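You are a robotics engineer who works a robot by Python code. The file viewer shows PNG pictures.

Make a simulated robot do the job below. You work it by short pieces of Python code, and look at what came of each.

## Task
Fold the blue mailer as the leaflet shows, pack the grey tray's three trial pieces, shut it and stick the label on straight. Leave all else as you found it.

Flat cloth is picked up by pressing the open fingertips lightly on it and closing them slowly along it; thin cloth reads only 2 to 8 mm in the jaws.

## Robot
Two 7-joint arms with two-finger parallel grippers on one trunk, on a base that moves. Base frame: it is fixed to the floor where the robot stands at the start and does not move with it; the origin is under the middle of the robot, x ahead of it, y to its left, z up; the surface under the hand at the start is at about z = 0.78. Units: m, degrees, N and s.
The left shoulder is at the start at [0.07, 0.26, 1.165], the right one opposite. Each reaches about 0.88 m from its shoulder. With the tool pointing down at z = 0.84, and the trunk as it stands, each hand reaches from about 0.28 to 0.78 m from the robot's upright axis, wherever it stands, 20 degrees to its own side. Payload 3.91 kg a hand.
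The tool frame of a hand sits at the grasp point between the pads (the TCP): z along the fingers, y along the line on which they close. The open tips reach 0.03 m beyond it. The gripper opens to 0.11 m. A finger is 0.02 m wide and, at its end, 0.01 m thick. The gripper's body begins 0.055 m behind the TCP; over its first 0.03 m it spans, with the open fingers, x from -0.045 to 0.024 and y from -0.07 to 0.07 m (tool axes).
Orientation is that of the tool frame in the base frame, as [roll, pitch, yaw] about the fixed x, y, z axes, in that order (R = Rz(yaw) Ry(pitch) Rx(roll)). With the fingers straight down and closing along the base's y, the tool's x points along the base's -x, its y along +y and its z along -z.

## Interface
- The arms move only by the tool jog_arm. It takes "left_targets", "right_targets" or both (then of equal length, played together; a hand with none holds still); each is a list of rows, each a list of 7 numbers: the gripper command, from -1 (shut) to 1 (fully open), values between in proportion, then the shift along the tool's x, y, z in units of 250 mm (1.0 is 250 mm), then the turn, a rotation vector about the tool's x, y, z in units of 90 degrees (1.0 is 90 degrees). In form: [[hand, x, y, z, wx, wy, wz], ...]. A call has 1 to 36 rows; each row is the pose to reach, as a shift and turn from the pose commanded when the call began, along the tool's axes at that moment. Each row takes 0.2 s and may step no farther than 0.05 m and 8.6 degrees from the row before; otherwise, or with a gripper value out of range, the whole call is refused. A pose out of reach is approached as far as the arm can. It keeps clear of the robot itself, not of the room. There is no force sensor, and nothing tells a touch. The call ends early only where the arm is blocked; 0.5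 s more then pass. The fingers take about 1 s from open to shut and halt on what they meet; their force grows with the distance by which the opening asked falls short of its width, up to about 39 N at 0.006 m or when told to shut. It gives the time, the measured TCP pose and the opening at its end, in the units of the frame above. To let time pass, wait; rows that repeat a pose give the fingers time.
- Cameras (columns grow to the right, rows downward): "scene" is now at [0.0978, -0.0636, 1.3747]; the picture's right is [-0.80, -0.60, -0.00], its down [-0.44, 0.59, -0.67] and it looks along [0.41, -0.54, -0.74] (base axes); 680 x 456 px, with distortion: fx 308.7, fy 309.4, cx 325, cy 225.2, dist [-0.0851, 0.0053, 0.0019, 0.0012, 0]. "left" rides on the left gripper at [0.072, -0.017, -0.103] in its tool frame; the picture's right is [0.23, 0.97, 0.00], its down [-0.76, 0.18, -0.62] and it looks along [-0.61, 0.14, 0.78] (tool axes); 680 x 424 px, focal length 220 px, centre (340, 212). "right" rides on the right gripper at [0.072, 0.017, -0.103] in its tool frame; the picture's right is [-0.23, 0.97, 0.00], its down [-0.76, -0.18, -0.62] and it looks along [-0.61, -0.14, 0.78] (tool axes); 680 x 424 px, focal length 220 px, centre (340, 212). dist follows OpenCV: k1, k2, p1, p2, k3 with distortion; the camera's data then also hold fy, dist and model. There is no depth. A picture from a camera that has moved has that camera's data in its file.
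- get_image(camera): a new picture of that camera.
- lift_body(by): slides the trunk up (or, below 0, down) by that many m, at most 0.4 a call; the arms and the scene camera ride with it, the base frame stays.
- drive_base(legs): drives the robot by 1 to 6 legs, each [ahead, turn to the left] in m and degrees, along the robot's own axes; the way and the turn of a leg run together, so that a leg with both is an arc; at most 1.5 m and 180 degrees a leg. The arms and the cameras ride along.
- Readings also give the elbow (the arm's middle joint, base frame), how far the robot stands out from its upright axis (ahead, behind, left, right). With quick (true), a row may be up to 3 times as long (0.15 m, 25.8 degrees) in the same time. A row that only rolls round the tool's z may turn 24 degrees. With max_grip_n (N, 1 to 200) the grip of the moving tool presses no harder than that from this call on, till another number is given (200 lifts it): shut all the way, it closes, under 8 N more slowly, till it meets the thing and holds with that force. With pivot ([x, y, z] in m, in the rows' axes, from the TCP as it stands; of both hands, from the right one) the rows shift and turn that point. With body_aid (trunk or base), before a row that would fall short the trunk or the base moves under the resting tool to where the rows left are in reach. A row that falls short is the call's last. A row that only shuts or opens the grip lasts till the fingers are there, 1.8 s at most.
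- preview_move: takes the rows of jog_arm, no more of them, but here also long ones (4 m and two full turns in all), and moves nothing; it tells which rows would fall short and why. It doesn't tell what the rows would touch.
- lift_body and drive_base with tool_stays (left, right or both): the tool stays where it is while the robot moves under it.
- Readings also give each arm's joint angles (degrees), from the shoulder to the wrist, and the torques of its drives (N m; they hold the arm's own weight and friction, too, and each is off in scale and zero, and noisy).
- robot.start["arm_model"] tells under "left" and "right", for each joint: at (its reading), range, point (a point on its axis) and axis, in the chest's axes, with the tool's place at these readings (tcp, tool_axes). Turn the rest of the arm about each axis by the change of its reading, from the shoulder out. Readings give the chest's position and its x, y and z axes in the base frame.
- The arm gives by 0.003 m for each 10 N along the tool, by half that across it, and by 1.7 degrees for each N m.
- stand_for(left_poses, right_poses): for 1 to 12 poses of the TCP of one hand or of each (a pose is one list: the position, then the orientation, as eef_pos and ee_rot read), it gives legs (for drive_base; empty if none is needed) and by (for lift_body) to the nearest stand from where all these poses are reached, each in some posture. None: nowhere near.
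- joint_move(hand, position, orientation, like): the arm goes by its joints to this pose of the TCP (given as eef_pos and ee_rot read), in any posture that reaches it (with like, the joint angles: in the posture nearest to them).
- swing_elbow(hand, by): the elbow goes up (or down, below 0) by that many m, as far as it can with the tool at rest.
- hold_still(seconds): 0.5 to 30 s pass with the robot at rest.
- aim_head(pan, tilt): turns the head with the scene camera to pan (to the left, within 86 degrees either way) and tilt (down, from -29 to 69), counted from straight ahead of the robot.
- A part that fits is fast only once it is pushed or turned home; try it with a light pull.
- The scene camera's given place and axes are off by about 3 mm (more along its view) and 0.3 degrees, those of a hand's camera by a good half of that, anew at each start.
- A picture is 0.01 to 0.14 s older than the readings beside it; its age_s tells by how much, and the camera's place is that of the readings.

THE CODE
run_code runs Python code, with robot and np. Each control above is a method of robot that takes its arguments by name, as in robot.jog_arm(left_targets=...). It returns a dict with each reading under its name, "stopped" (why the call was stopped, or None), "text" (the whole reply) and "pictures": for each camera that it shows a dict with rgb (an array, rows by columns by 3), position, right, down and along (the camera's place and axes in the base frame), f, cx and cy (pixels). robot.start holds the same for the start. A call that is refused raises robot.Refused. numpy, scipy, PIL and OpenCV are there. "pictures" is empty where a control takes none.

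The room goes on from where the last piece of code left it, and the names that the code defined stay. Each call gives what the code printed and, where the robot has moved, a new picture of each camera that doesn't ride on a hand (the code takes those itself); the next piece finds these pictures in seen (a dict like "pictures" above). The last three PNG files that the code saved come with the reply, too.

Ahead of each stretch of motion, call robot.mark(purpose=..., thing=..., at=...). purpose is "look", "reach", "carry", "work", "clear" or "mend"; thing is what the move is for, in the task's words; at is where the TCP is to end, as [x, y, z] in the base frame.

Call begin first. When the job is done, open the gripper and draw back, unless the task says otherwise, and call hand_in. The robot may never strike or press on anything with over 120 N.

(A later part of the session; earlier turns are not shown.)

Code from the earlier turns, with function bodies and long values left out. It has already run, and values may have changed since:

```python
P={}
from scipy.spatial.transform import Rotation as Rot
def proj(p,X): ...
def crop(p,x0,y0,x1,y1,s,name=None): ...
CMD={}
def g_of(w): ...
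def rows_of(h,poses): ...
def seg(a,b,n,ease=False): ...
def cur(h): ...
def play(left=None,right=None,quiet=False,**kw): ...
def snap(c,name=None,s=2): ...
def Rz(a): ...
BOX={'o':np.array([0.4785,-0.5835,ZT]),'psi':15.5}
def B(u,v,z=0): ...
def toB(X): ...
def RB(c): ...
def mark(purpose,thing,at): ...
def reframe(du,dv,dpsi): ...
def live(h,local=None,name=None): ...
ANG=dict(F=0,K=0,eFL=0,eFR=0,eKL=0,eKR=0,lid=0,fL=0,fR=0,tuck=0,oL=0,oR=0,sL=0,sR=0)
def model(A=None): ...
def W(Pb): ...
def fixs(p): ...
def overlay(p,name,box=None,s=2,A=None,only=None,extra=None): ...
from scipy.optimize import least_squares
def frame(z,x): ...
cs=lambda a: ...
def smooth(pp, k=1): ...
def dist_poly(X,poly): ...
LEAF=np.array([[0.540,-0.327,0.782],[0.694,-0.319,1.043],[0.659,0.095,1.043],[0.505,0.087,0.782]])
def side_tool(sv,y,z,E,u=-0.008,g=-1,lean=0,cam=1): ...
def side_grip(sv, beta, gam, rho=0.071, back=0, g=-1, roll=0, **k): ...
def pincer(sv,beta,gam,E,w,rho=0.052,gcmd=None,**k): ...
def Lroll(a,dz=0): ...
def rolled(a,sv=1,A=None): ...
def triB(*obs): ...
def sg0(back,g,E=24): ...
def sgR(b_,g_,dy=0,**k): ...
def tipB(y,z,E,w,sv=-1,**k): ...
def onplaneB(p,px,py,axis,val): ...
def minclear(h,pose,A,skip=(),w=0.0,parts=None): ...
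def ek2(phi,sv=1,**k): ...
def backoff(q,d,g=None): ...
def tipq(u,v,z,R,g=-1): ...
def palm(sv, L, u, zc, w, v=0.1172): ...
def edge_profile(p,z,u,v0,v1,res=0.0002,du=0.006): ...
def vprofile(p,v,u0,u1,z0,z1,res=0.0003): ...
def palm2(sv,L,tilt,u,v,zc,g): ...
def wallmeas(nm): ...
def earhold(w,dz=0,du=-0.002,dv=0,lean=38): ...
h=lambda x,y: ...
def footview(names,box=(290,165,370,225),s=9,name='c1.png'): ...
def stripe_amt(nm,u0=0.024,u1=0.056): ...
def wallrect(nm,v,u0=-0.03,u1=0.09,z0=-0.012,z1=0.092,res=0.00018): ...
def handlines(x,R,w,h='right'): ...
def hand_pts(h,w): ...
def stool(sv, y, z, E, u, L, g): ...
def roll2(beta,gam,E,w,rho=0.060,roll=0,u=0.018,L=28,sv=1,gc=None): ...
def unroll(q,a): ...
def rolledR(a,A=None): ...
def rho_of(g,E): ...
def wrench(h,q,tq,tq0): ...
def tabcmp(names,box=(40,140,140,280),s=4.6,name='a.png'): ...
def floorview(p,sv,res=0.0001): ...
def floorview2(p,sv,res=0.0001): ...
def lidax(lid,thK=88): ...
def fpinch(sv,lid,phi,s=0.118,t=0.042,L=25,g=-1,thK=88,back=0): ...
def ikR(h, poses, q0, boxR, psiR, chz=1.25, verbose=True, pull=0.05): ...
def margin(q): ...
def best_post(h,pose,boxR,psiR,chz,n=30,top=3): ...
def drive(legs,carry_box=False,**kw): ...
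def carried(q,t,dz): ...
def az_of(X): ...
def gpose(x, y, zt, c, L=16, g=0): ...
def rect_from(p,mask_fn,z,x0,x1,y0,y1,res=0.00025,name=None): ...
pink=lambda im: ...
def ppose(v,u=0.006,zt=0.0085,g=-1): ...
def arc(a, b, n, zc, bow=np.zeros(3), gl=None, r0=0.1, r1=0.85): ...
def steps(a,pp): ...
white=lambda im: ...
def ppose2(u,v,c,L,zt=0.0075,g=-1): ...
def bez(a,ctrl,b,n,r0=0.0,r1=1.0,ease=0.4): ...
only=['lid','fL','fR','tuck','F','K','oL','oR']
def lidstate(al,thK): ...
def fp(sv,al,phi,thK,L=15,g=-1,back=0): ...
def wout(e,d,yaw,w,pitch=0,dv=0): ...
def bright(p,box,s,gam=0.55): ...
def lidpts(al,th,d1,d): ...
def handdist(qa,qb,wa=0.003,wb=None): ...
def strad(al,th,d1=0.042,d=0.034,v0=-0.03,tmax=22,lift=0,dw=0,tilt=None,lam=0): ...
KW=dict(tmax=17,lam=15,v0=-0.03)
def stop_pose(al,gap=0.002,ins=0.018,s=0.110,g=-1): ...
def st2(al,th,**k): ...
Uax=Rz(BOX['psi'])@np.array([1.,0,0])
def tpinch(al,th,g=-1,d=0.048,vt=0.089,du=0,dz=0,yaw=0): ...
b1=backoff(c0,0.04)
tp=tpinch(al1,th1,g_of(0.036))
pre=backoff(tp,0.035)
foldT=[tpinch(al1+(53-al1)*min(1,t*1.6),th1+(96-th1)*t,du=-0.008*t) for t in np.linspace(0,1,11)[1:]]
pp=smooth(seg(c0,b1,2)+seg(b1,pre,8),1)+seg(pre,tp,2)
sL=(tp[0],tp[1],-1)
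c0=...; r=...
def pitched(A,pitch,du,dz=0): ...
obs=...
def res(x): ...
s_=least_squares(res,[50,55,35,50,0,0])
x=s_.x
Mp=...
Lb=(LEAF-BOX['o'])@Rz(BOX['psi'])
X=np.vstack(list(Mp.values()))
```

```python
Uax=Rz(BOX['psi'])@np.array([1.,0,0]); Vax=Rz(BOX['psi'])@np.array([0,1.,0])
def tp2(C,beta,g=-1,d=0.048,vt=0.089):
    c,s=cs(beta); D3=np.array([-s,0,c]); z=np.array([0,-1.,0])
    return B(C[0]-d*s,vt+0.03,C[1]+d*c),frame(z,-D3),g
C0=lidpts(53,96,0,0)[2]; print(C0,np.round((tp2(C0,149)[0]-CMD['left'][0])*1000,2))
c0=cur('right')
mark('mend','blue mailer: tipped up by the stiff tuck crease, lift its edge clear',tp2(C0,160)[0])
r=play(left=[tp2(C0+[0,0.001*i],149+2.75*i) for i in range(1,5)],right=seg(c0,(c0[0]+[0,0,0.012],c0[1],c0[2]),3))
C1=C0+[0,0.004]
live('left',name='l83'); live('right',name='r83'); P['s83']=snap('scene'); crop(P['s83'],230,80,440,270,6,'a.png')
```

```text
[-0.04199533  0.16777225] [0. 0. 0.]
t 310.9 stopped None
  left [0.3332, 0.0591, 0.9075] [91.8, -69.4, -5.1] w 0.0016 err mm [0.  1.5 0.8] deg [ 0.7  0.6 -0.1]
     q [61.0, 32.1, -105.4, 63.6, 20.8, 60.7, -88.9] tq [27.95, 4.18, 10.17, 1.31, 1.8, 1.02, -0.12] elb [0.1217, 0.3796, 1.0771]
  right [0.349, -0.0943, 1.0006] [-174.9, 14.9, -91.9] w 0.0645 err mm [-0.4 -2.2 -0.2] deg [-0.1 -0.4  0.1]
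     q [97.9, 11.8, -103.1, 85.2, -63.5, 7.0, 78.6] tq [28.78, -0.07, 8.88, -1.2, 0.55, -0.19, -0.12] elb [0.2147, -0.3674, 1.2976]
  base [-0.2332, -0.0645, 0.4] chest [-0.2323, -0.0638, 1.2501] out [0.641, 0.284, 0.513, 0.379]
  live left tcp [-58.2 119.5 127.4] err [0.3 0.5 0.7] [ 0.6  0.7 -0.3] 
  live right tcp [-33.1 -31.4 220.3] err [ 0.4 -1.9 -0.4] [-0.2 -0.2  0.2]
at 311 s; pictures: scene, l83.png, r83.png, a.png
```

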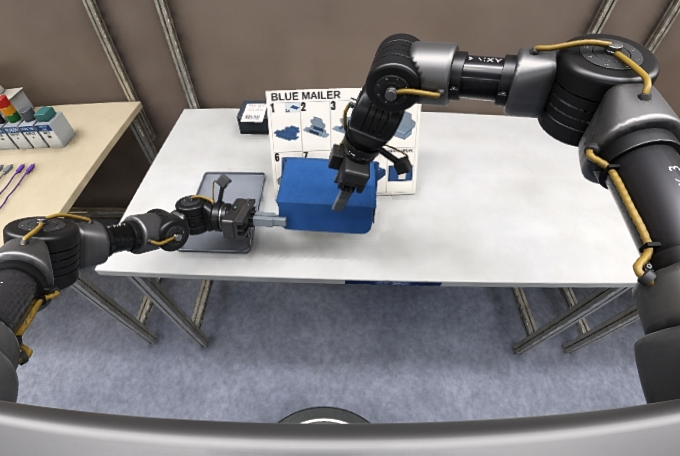

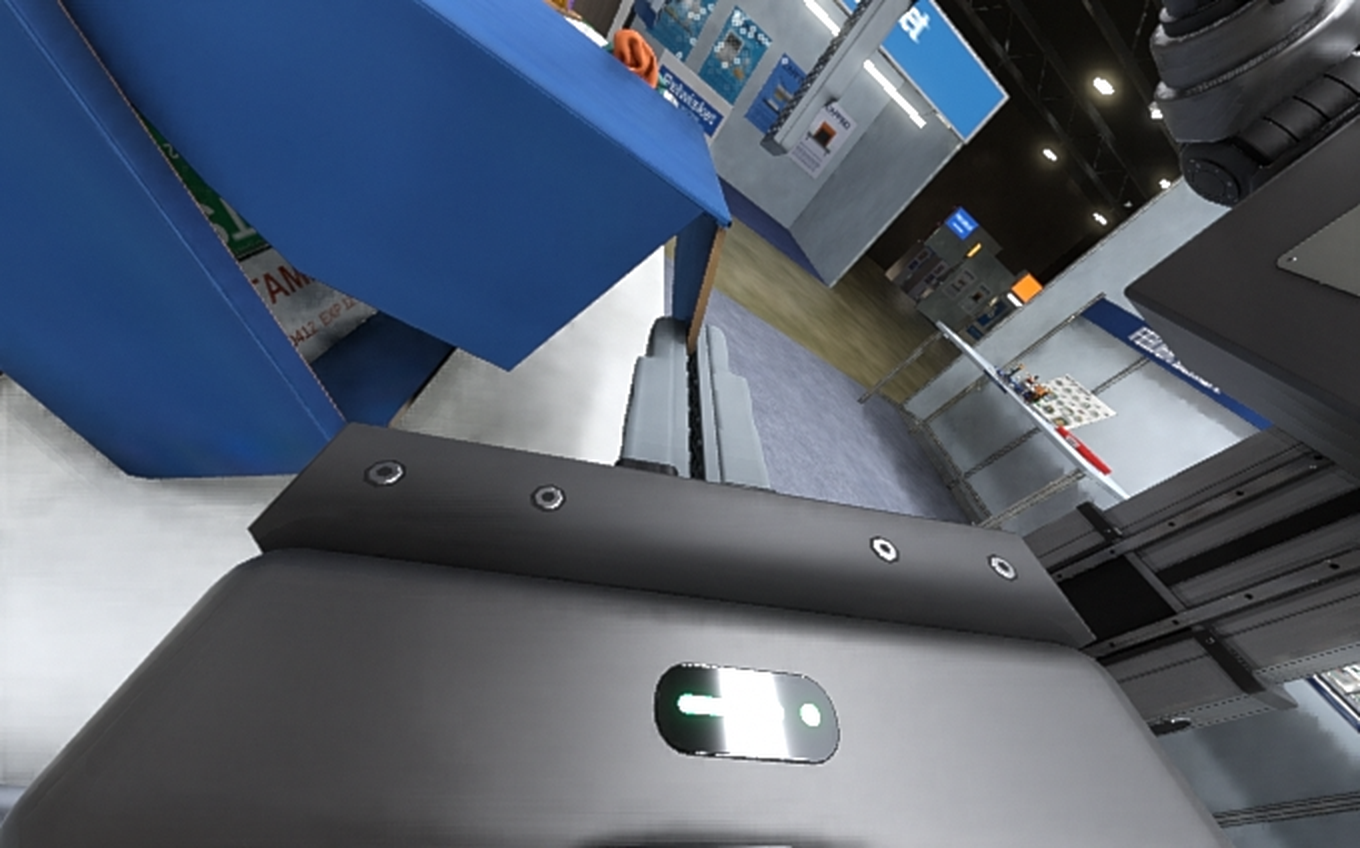

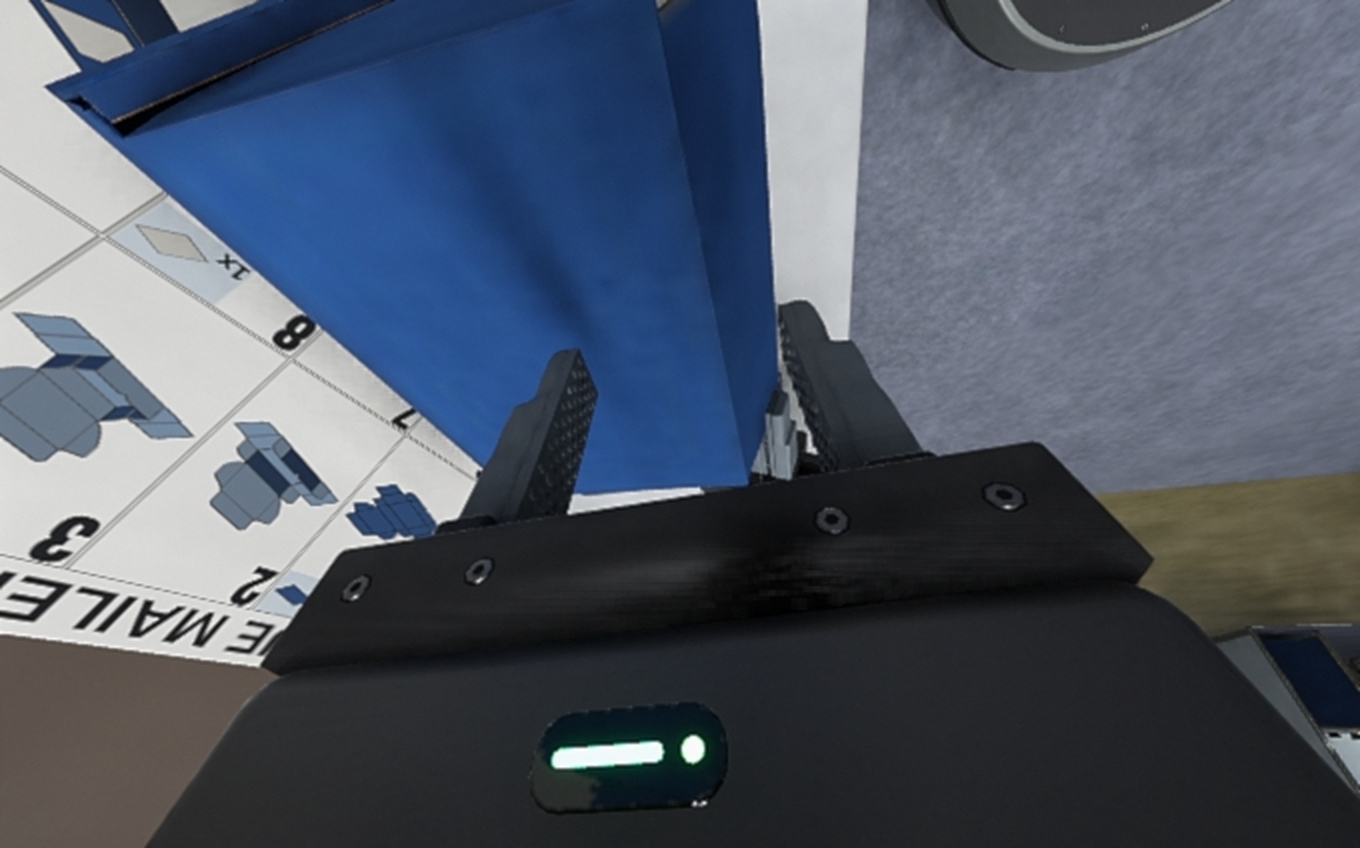

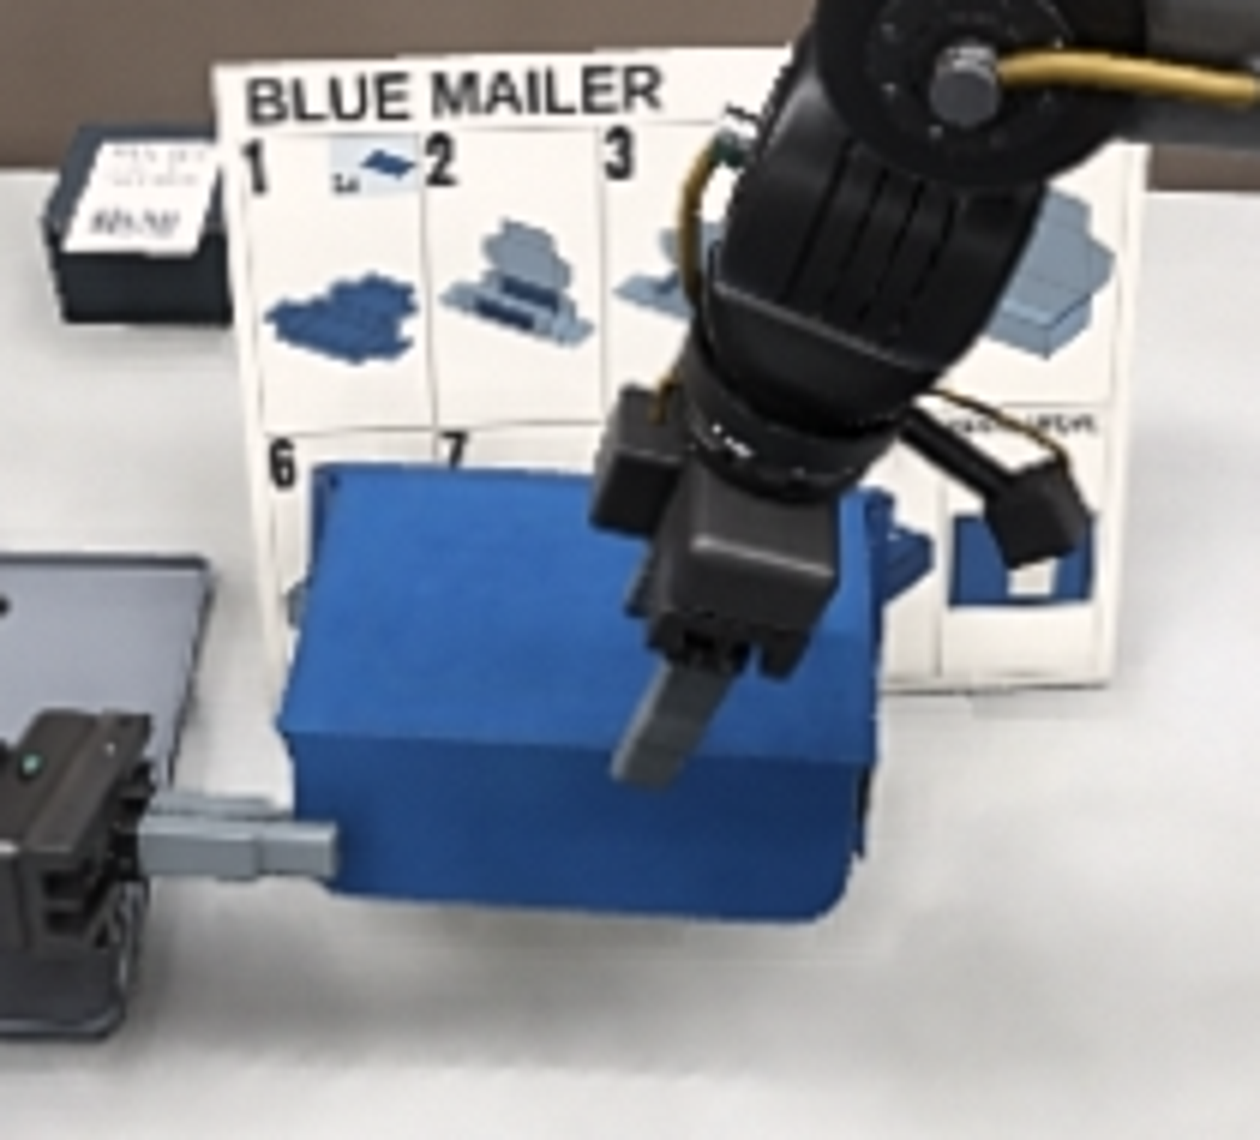

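```python
def hung(C,labs,lrel,th,dv=0,yaw=0,roll=0):
    A={'lid':lrel+1,'tuck':th}; M=model(A); Cm=M['lid'][1:3].mean(0)
    Q=Rot.from_euler('yxz',[-(labs-lrel),roll,yaw],degrees=True).as_matrix()
    piv=Cm+[0,0.1,0]
    return {k:(v-piv)@Q.T+[C[0],0.1+dv,C[1]] for k,v in M.items()}
def fithung(obs,x0,th,show_=None):
    def res(x):
        M=hung(x[:2]/1000,x[2],x[3],th,x[4]/1000,x[5],x[6])
        return np.r_[np.concatenate([proj(fixs(p),W(M[k][i]))-[u,v] for p,k,i,u,v in obs]),x[5]*0.7,x[6]*0.7,x[4]*0.3]
    s_=least_squares(res,x0); x=s_.x; print('C',np.round(x[:2],1),'labs,lrel,dv,yaw,roll',np.round(x[2:],1),'pitch',round(x[2]-x[3],1),'res',np.round(res(x)[:-3],1))
    M=hung(x[:2]/1000,x[2],x[3],th,x[4]/1000,x[5],x[6]); print(' FB',np.round(M['base'][2:]*1000),'hinge',np.round(M['lid'][[0,3]]*1000),'gap leaflet',round(dist_poly(np.vstack(list(M.values())),(LEAF-BOX['o'])@Rz(BOX['psi'])).min(),3))
    return x,{k+'_':v for k,v in M.items() if k in only+['base']}
o82=[(P['l82'],'tuck',0,*h(724,226)),(P['l82'],'fL',5,*h(678,221)),(P['l82'],'fL',4,*h(468,323)),(P['l82'],'oL',2,*h(262,397)),(P['r82'],'lid',3,*h(90,160)),(P['r82'],'oR',1,*h(6,108)),(P['r82'],'tuck',7,*h(650,33))]
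x82,_=fithung(o82,[-42,168,90,37,0,0,0],60)
o83=[(P['l83'],'tuck',0,*h(724,228)),(P['l83'],'fL',5,*h(702,214)),(P['l83'],'fL',4,*h(511,371)),(P['l83'],'oL',3,*h(128,476)),(P['r83'],'lid',3,*h(125,137)),(P['r83'],'oR',1,*h(47,87)),(P['r83'],'tuck',7,*h(657,10))]
x83,Mp=fithung(o83,[-42,172,90,37,0,0,0],70)
overlay(P['l83'],'a.png',None,2,only=list(Mp),extra=Mp); overlay(P['s83'],'b.png',(250,80,440,270),6,only=list(Mp),extra=Mp)
```

```text
C [-39.8 161.3] labs,lrel,dv,yaw,roll [91.  34.7 -0.7 -1.1 -1.6] pitch 56.3 res [-7.7  2.4  2.8 -6.4  2.9  1.6 -0.2  1.2 -6.3 -0.9  5.3  4.2  2.9 -2.6]
 FB [[  83. -128.   -0.]
 [  88.  112.   -7.]] hinge [[ 110.  106.  164.]
 [ 106. -113.  170.]] gap leaflet 0.013
C [-42.7 169.5] labs,lrel,dv,yaw,roll [90.1 35.5 -0.6 -0.5 -0.1] pitch 54.6 res [-0.2 -0.1 -3.7 -1.4  2.4 -0.9  0.1 -0.4 -6.  -0.6  5.9  3.6  2.3 -2.3]
 FB [[  77. -122.    1.]
 [  80.  118.    0.]] hinge [[ 107.  108.  170.]
 [ 105. -112.  170.]] gap leaflet 0.019
at 311 s; pictures: a.png, b.png
```

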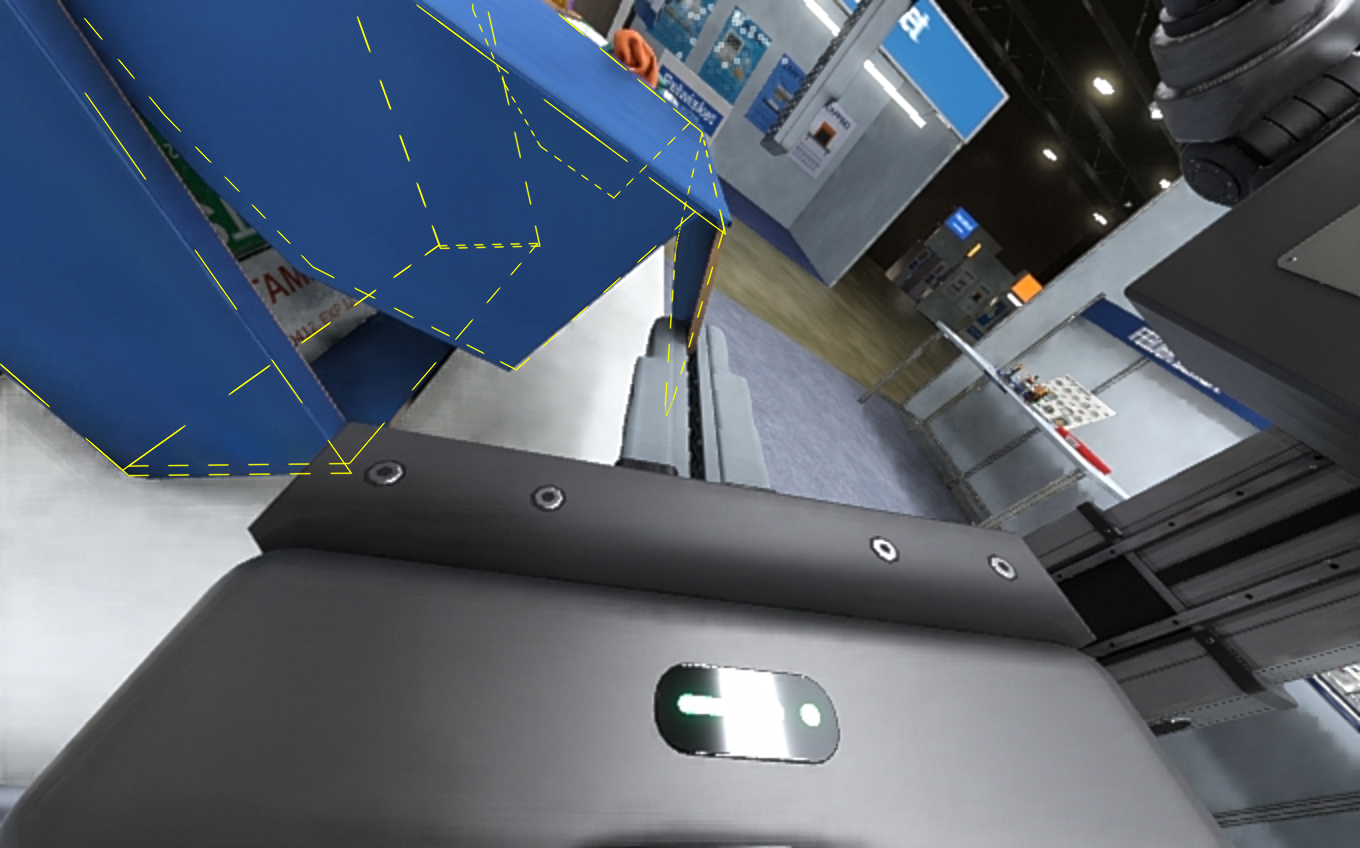

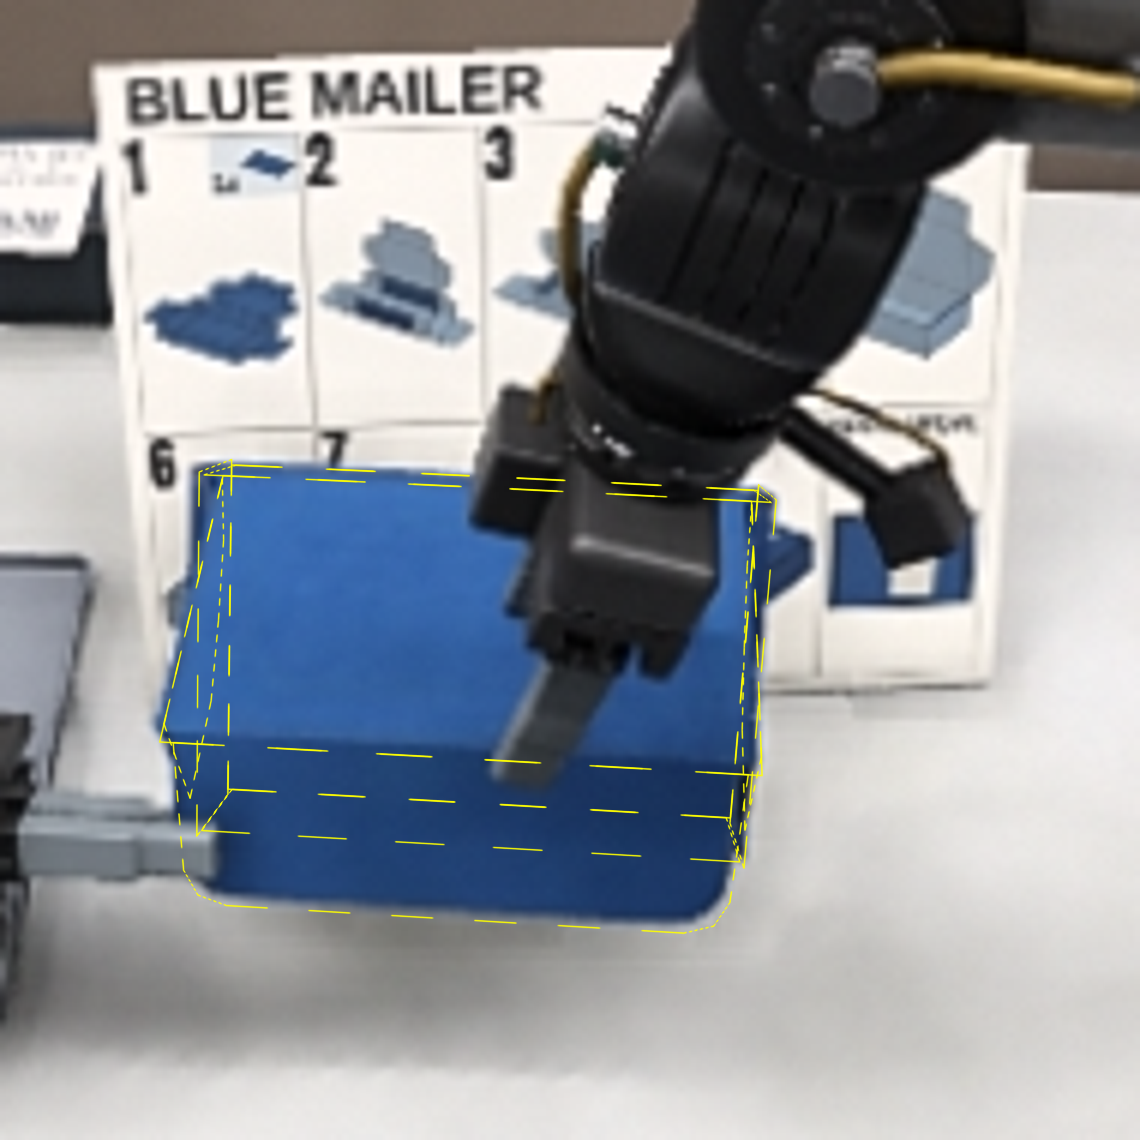

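```python
r=play(left=[tp2(C1,160+3.6*i) for i in range(1,6)])
live('left',name='l84'); live('right',name='r84'); P['s84']=snap('scene')
```

```text
t 312.3 stopped None
  left [0.3478, 0.055, 0.9045] [100.0, -87.3, -13.6] w 0.0018 err mm [-0.1 -1.8  0.7] deg [ 0.5  0.6 -0.3]
     q [60.7, 28.7, -106.8, 56.6, 27.3, 63.7, -100.8] tq [29.14, 3.32, 8.46, 0.99, 1.61, 0.77, -0.1] elb [0.1294, 0.3567, 1.0731]
  right [0.3489, -0.0944, 1.0007] [-174.9, 14.9, -91.9] w 0.0645 err mm [-0.5 -2.3 -0.1] deg [-0.1 -0.4  0.1]
     q [97.9, 11.8, -103.1, 85.2, -63.5, 7.0, 78.6] tq [28.86, -0.46, 8.64, -1.36, 0.61, -0.3, -0.1] elb [0.2147, -0.3674, 1.2976]
  base [-0.2332, -0.0645, 0.4] chest [-0.2323, -0.0638, 1.2501] out [0.647, 0.284, 0.492, 0.379]
  live left tcp [-42.2 118.9 124.3] err [ 1.5 -0.1  0.5] [ 0.5  0.6 -0.3] 
  live right tcp [-33.2 -31.4 220.3] err [ 0.3 -1.9 -0.4] [-0.2 -0.3  0.2]
at 312 s; pictures: scene, l84.png, r84.png
```

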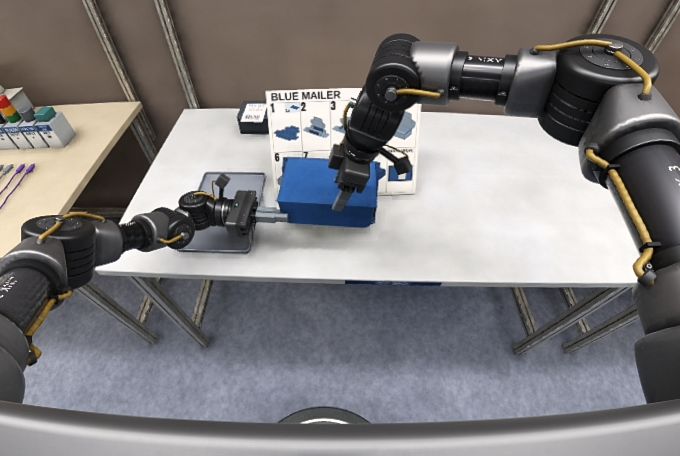

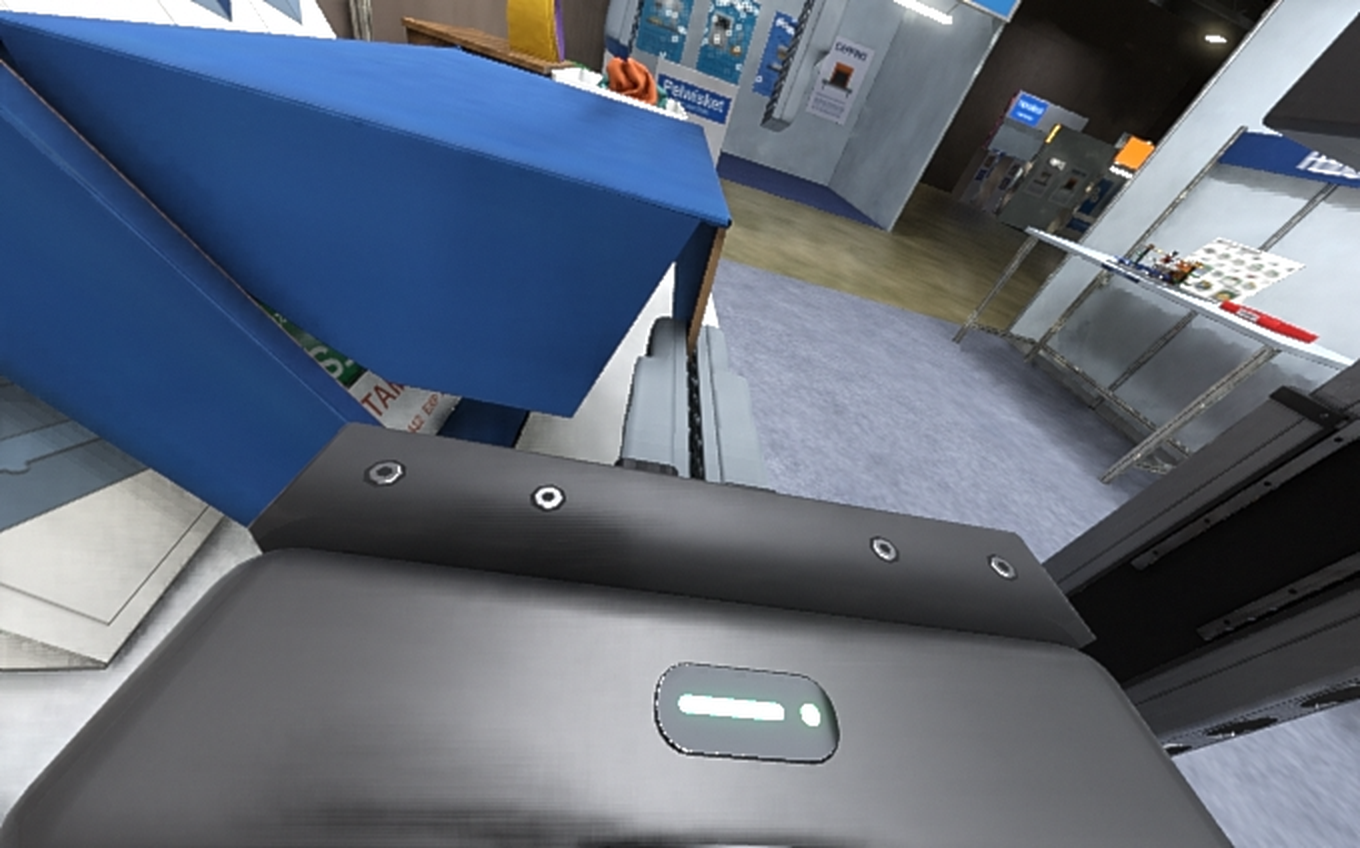

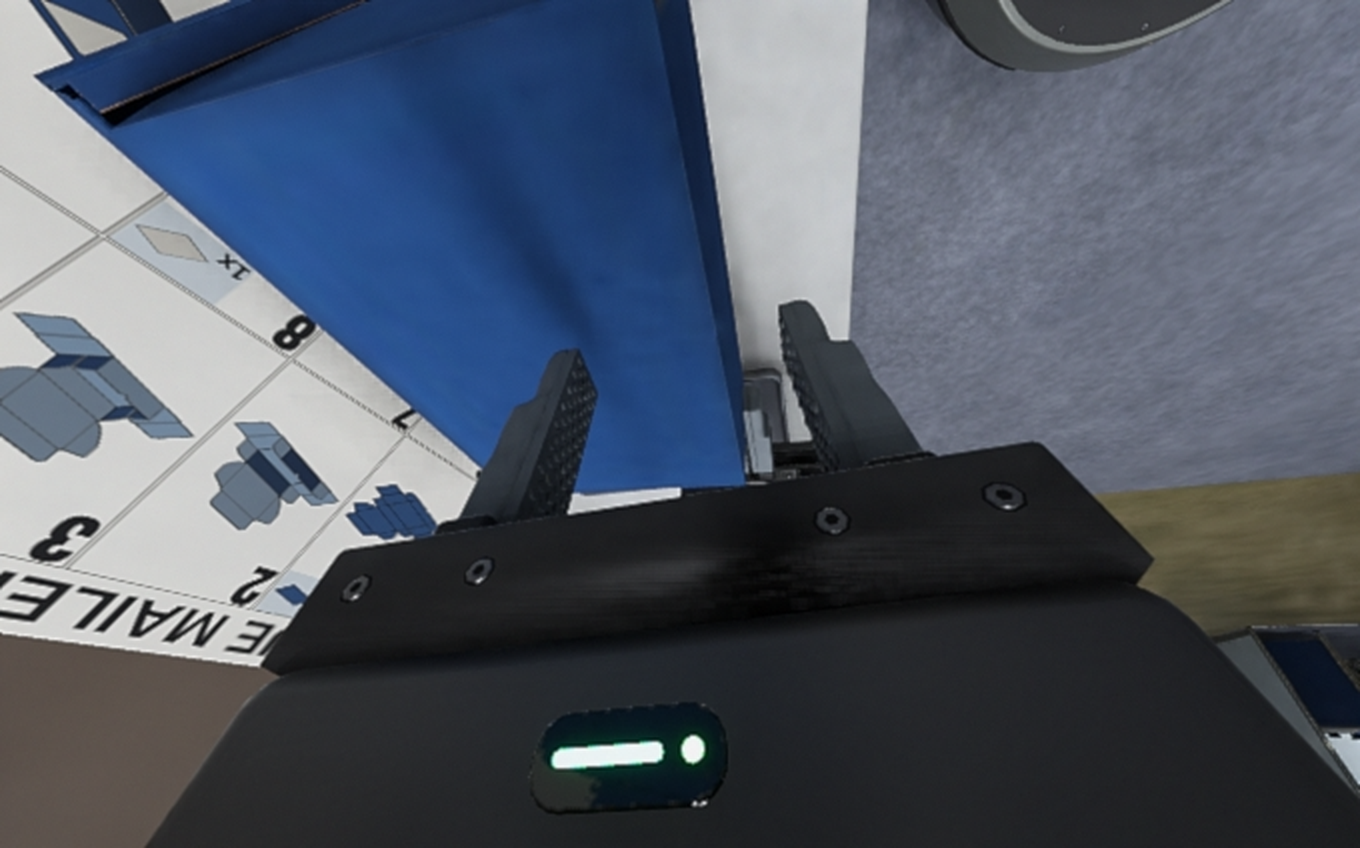

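```python
c0=cur('right')
pl_=[tp2(C1+[-0.001*i,0],178+3.25*i) for i in range(1,5)]; C2=C1+[-0.006,0.011]
pl_+=[tp2(C1+[-0.005,0.005],191.5),tp2(C2,191.5)]
r=play(left=pl_,right=seg(c0,(c0[0]+[-0.006,0,0.011],c0[1],c0[2]),5))
live('left',name='l85'); live('right',name='r85'); P['s85']=snap('scene')
```

```text
t 313.9 stopped None
  left [0.3535, 0.0561, 0.9139] [-91.9, -79.1, 178.3] w 0.0018 err mm [ 0.4 -0.4 -1.8] deg [ 0.4  0.6 -0.2]
     q [62.0, 28.3, -109.2, 55.7, 32.7, 63.3, -109.4] tq [30.17, 3.77, 8.89, 0.92, 1.87, 0.39, -0.16] elb [0.134, 0.3547, 1.0754]
  right [0.3426, -0.092, 1.0107] [-174.9, 14.9, -91.9] w 0.0645 err mm [-0.8  0.1 -1.1] deg [-0.1 -0.4  0.1]
     q [98.8, 12.3, -102.2, 87.2, -64.5, 7.1, 80.2] tq [28.04, -0.66, 9.01, -1.46, 0.62, -0.19, -0.04] elb [0.2135, -0.3695, 1.2997]
  base [-0.2332, -0.0645, 0.4] chest [-0.2323, -0.0639, 1.2501] out [0.655, 0.284, 0.491, 0.38]
  live left tcp [-37.4 120.4 135.2] err [ 1.   1.4 -0.5] [ 0.5  0.4 -0.3] 
  live right tcp [-40.2 -31.5 233. ] err [-0.7 -1.6  1.2] [-0.2 -0.2  0. ]
at 314 s; pictures: scene, l85.png, r85.png
```

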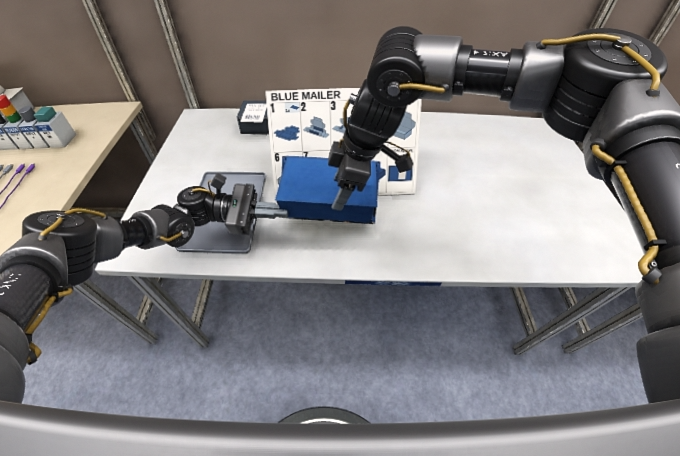

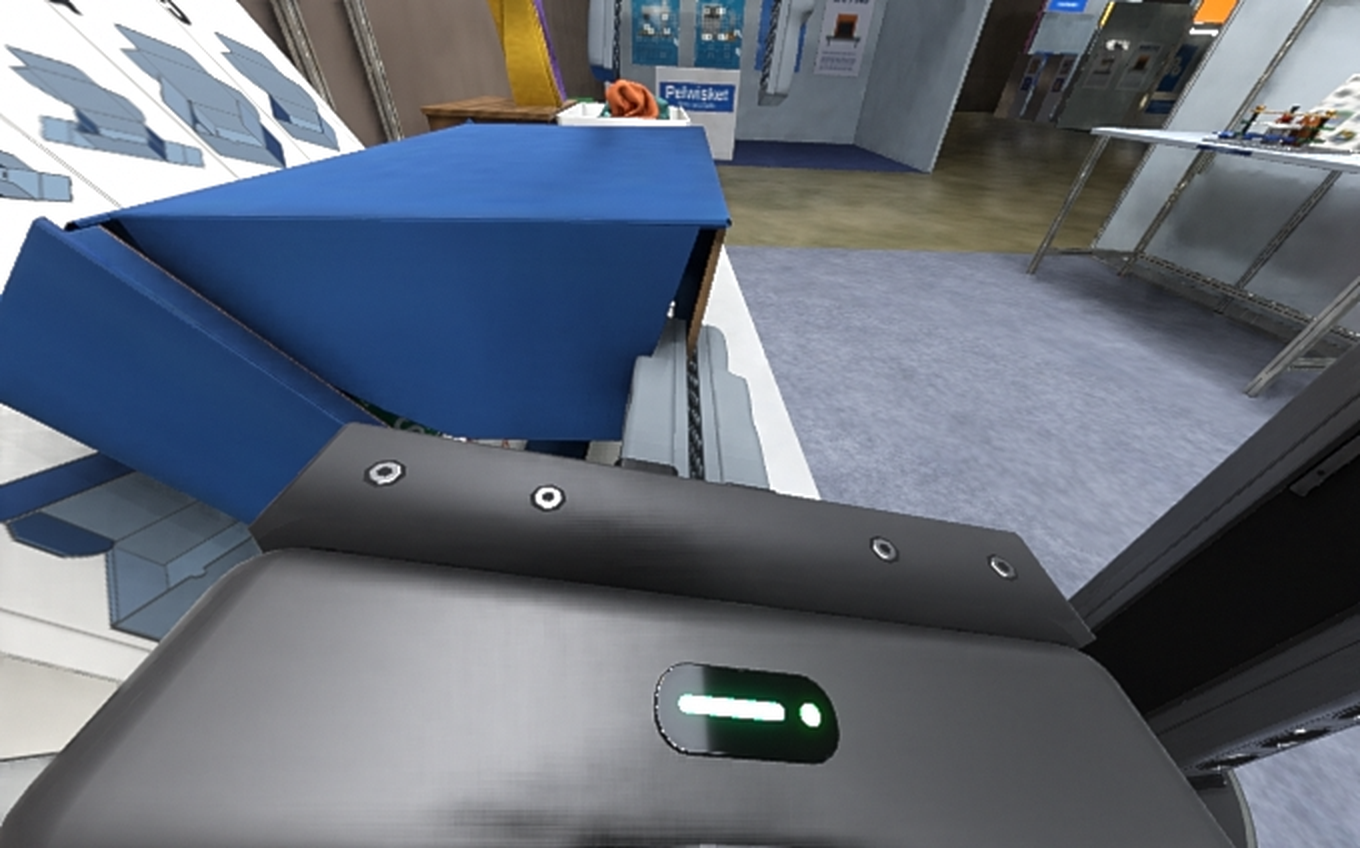

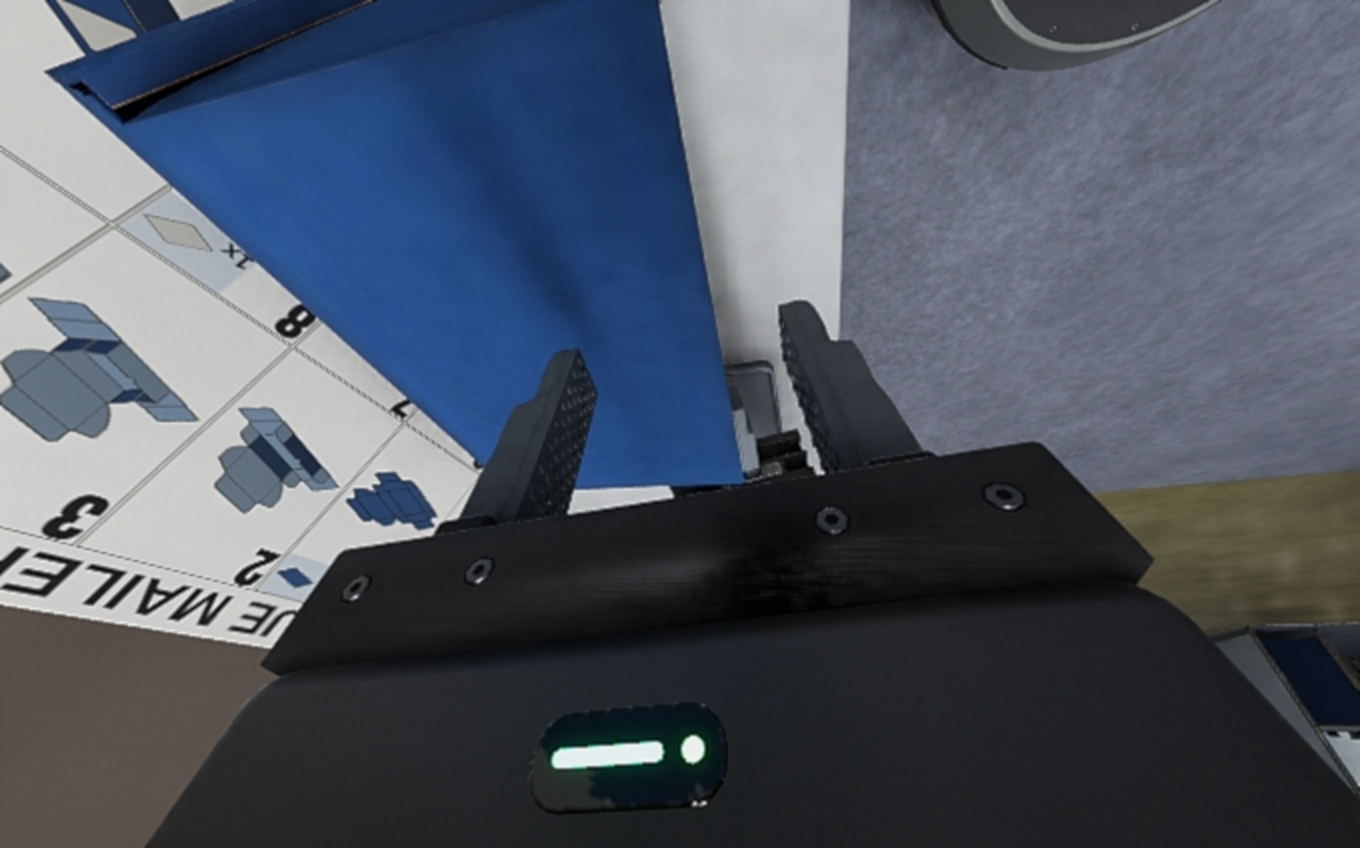

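```python
o85=[(P['l85'],'tuck',0,*h(724,230)),(P['l85'],'fL',5,*h(700,228)),(P['l85'],'lid',0,*h(105,219)),(P['l85'],'oL',1,*h(42,217)),(P['l85'],'lid',2,*h(703,128)),(P['r85'],'lid',3,*h(125,123)),(P['r85'],'oR',1,*h(47,72))]
x85,Mp=fithung(o85,[-48,182,90,35,0,0,0],101)
overlay(P['l85'],'a.png',None,2,only=list(Mp),extra=Mp); overlay(P['r85'],'b.png',None,2,only=list(Mp),extra=Mp)
```

```text
C [-46.6 179.4] labs,lrel,dv,yaw,roll [89.6 72.1 -0.5 -1.4 -0.3] pitch 17.5 res [-0.5 -1.9 -6.4  1.3  0.8 -4.9  5.6 -0.4  0.6  0.8 -5.3  0.6  6.7  5. ]
 FB [[ -26. -122.   61.]
 [ -21.  118.   60.]] hinge [[ 104.  106.  178.]
 [  98. -114.  179.]] gap leaflet 0.045
at 314 s; pictures: a.png, b.png
```

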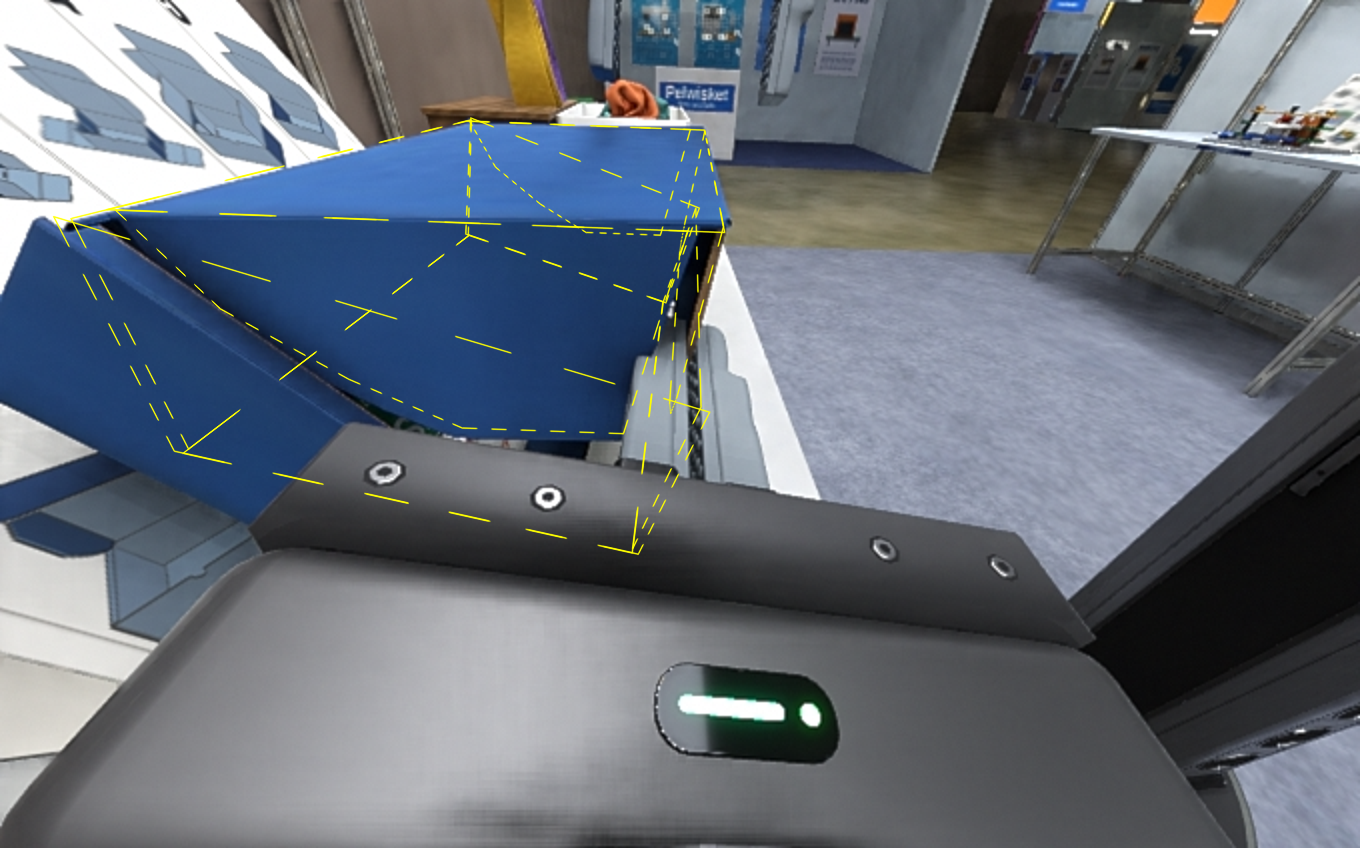

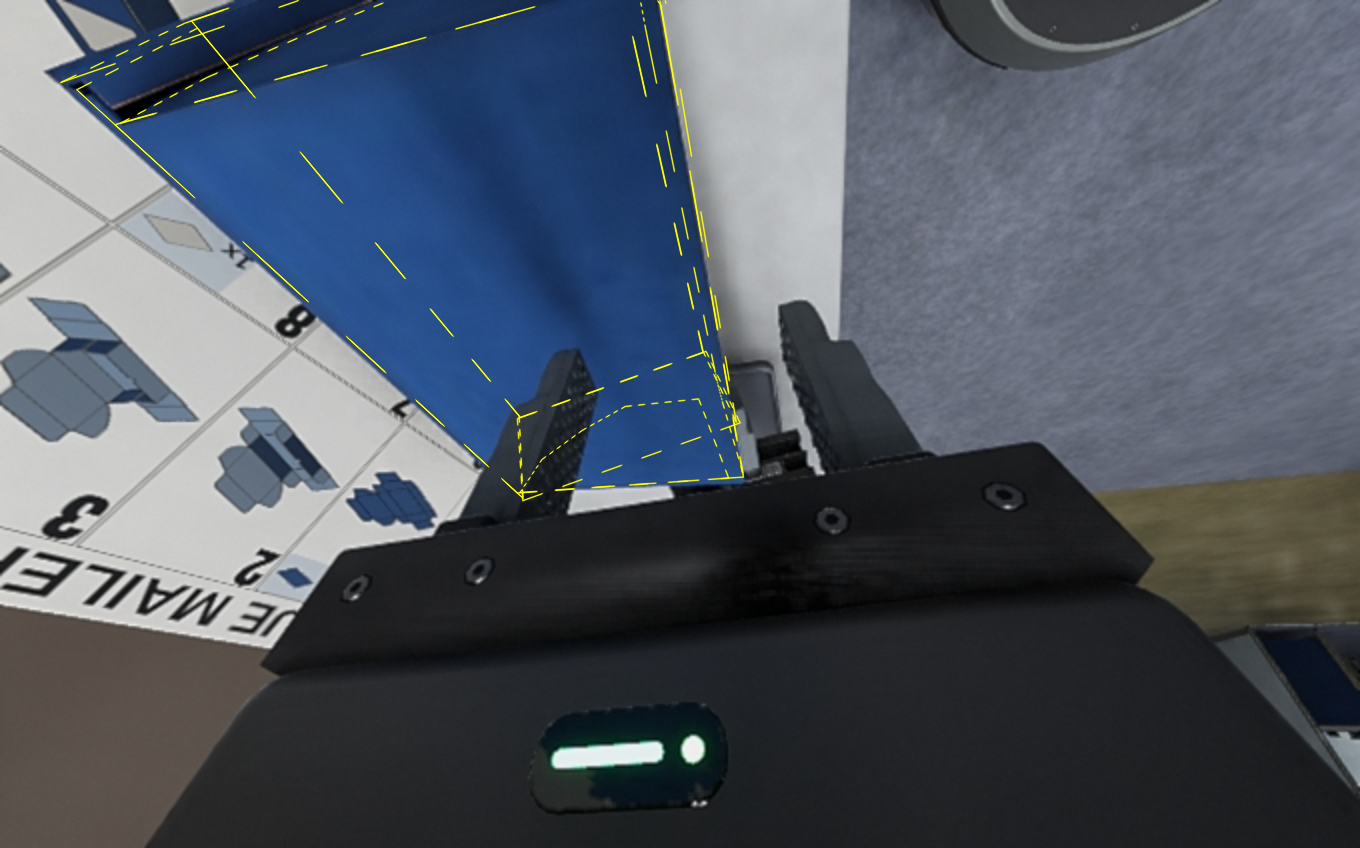

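```python
reframe(0,0,-1.0); Uax=Rz(BOX['psi'])@np.array([1.,0,0]); Vax=Rz(BOX['psi'])@np.array([0,1.,0])
cL=cur('left'); Cc=toB(cL[0]+0.03*cL[1][:,2]+0.048*cL[1][:,0])[[0,2]]; print('C cmd',Cc)
def apose(C,labs,d1=0.036,w=0.062,tilt=-8,press=0.0015,v0=-0.03,lam=15):
    c,s=cs(labs); A=np.asarray(C)-d1*np.array([-s,c])+(0.00125-press)*np.array([c,s])
    c,s=cs(tilt); ey=np.array([c,-s]); ez=np.array([-s,-c]); m=A-ey*w/2; cl,sl=cs(lam)
    R=frame([ez[0]*cl,sl,ez[1]*cl],[0,-1,0])
    return B(m[0],v0,m[1])-R@np.array([0.008*min(lam/15,1),0,0.028]),R,g_of(w)
uF=-0.085; TH=100
def stateP(p):
    Hh=np.array([uF,0])+0.174*np.array(cs(26.4+p)); lrel=35+(55-35)*(54.5-p)/54.5; labs=p+lrel; c,s=cs(labs)
    return Hh+0.15*np.array([-s,c]),labs
dC=Cc-np.array([-0.0466,0.180])     # commanded minus seen
Cs,ls=stateP(54.5)
e0=tp2(Cs+dC+[0,0.007],191.5)
L1=seg(cL,e0,9,True); cR=cur('right'); R1=seg(cR,apose(Cs+[0,0.007],89.5,press=-0.005),9,True)
L1+=[tp2(Cs+dC,190.5)]; R1+=[apose(Cs,ls,press=0.0)]
ps=54.5*(1-(lambda t:0.5*t+0.5*(3*t*t-2*t**3))(np.linspace(0,1,15)[1:]))
L2=[tp2(stateP(p)[0]+dC,stateP(p)[1]+TH) for p in ps]; R2=[apose(*stateP(p)) for p in ps]
print(steps(cL,L1+L2),steps(cR,R1+R2),[round(handdist(a,b),3) for a,b in list(zip(L1+L2,R1+R2))[::4]])
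print(robot.preview_move(left_targets=rows_of('left',L1+L2),right_targets=rows_of('right',R1+R2))['text'])
Mp={k+'_':v for k,v in hung([-0.0466,0.180],89.6,35,101).items() if k in only+['base']}
overlay(P['l85'],'a.png',None,2,only=list(Mp),extra=Mp); print(np.round(Mp['base_']*1000))
```

```text
C cmd [-0.04954128  0.18277225]
(np.float64(0.022), np.float64(3.1)) (np.float64(0.023), np.float64(0.5)) [np.float64(0.118), np.float64(0.113), np.float64(0.109), np.float64(0.105), np.float64(0.103), np.float64(0.101)]
every row is in reach
[[ 164.  120.  134.]
 [ 164. -120.  134.]
 [  76. -120.    9.]
 [  76.  120.    9.]]
at 314 s; pictures: scene, a.png
```

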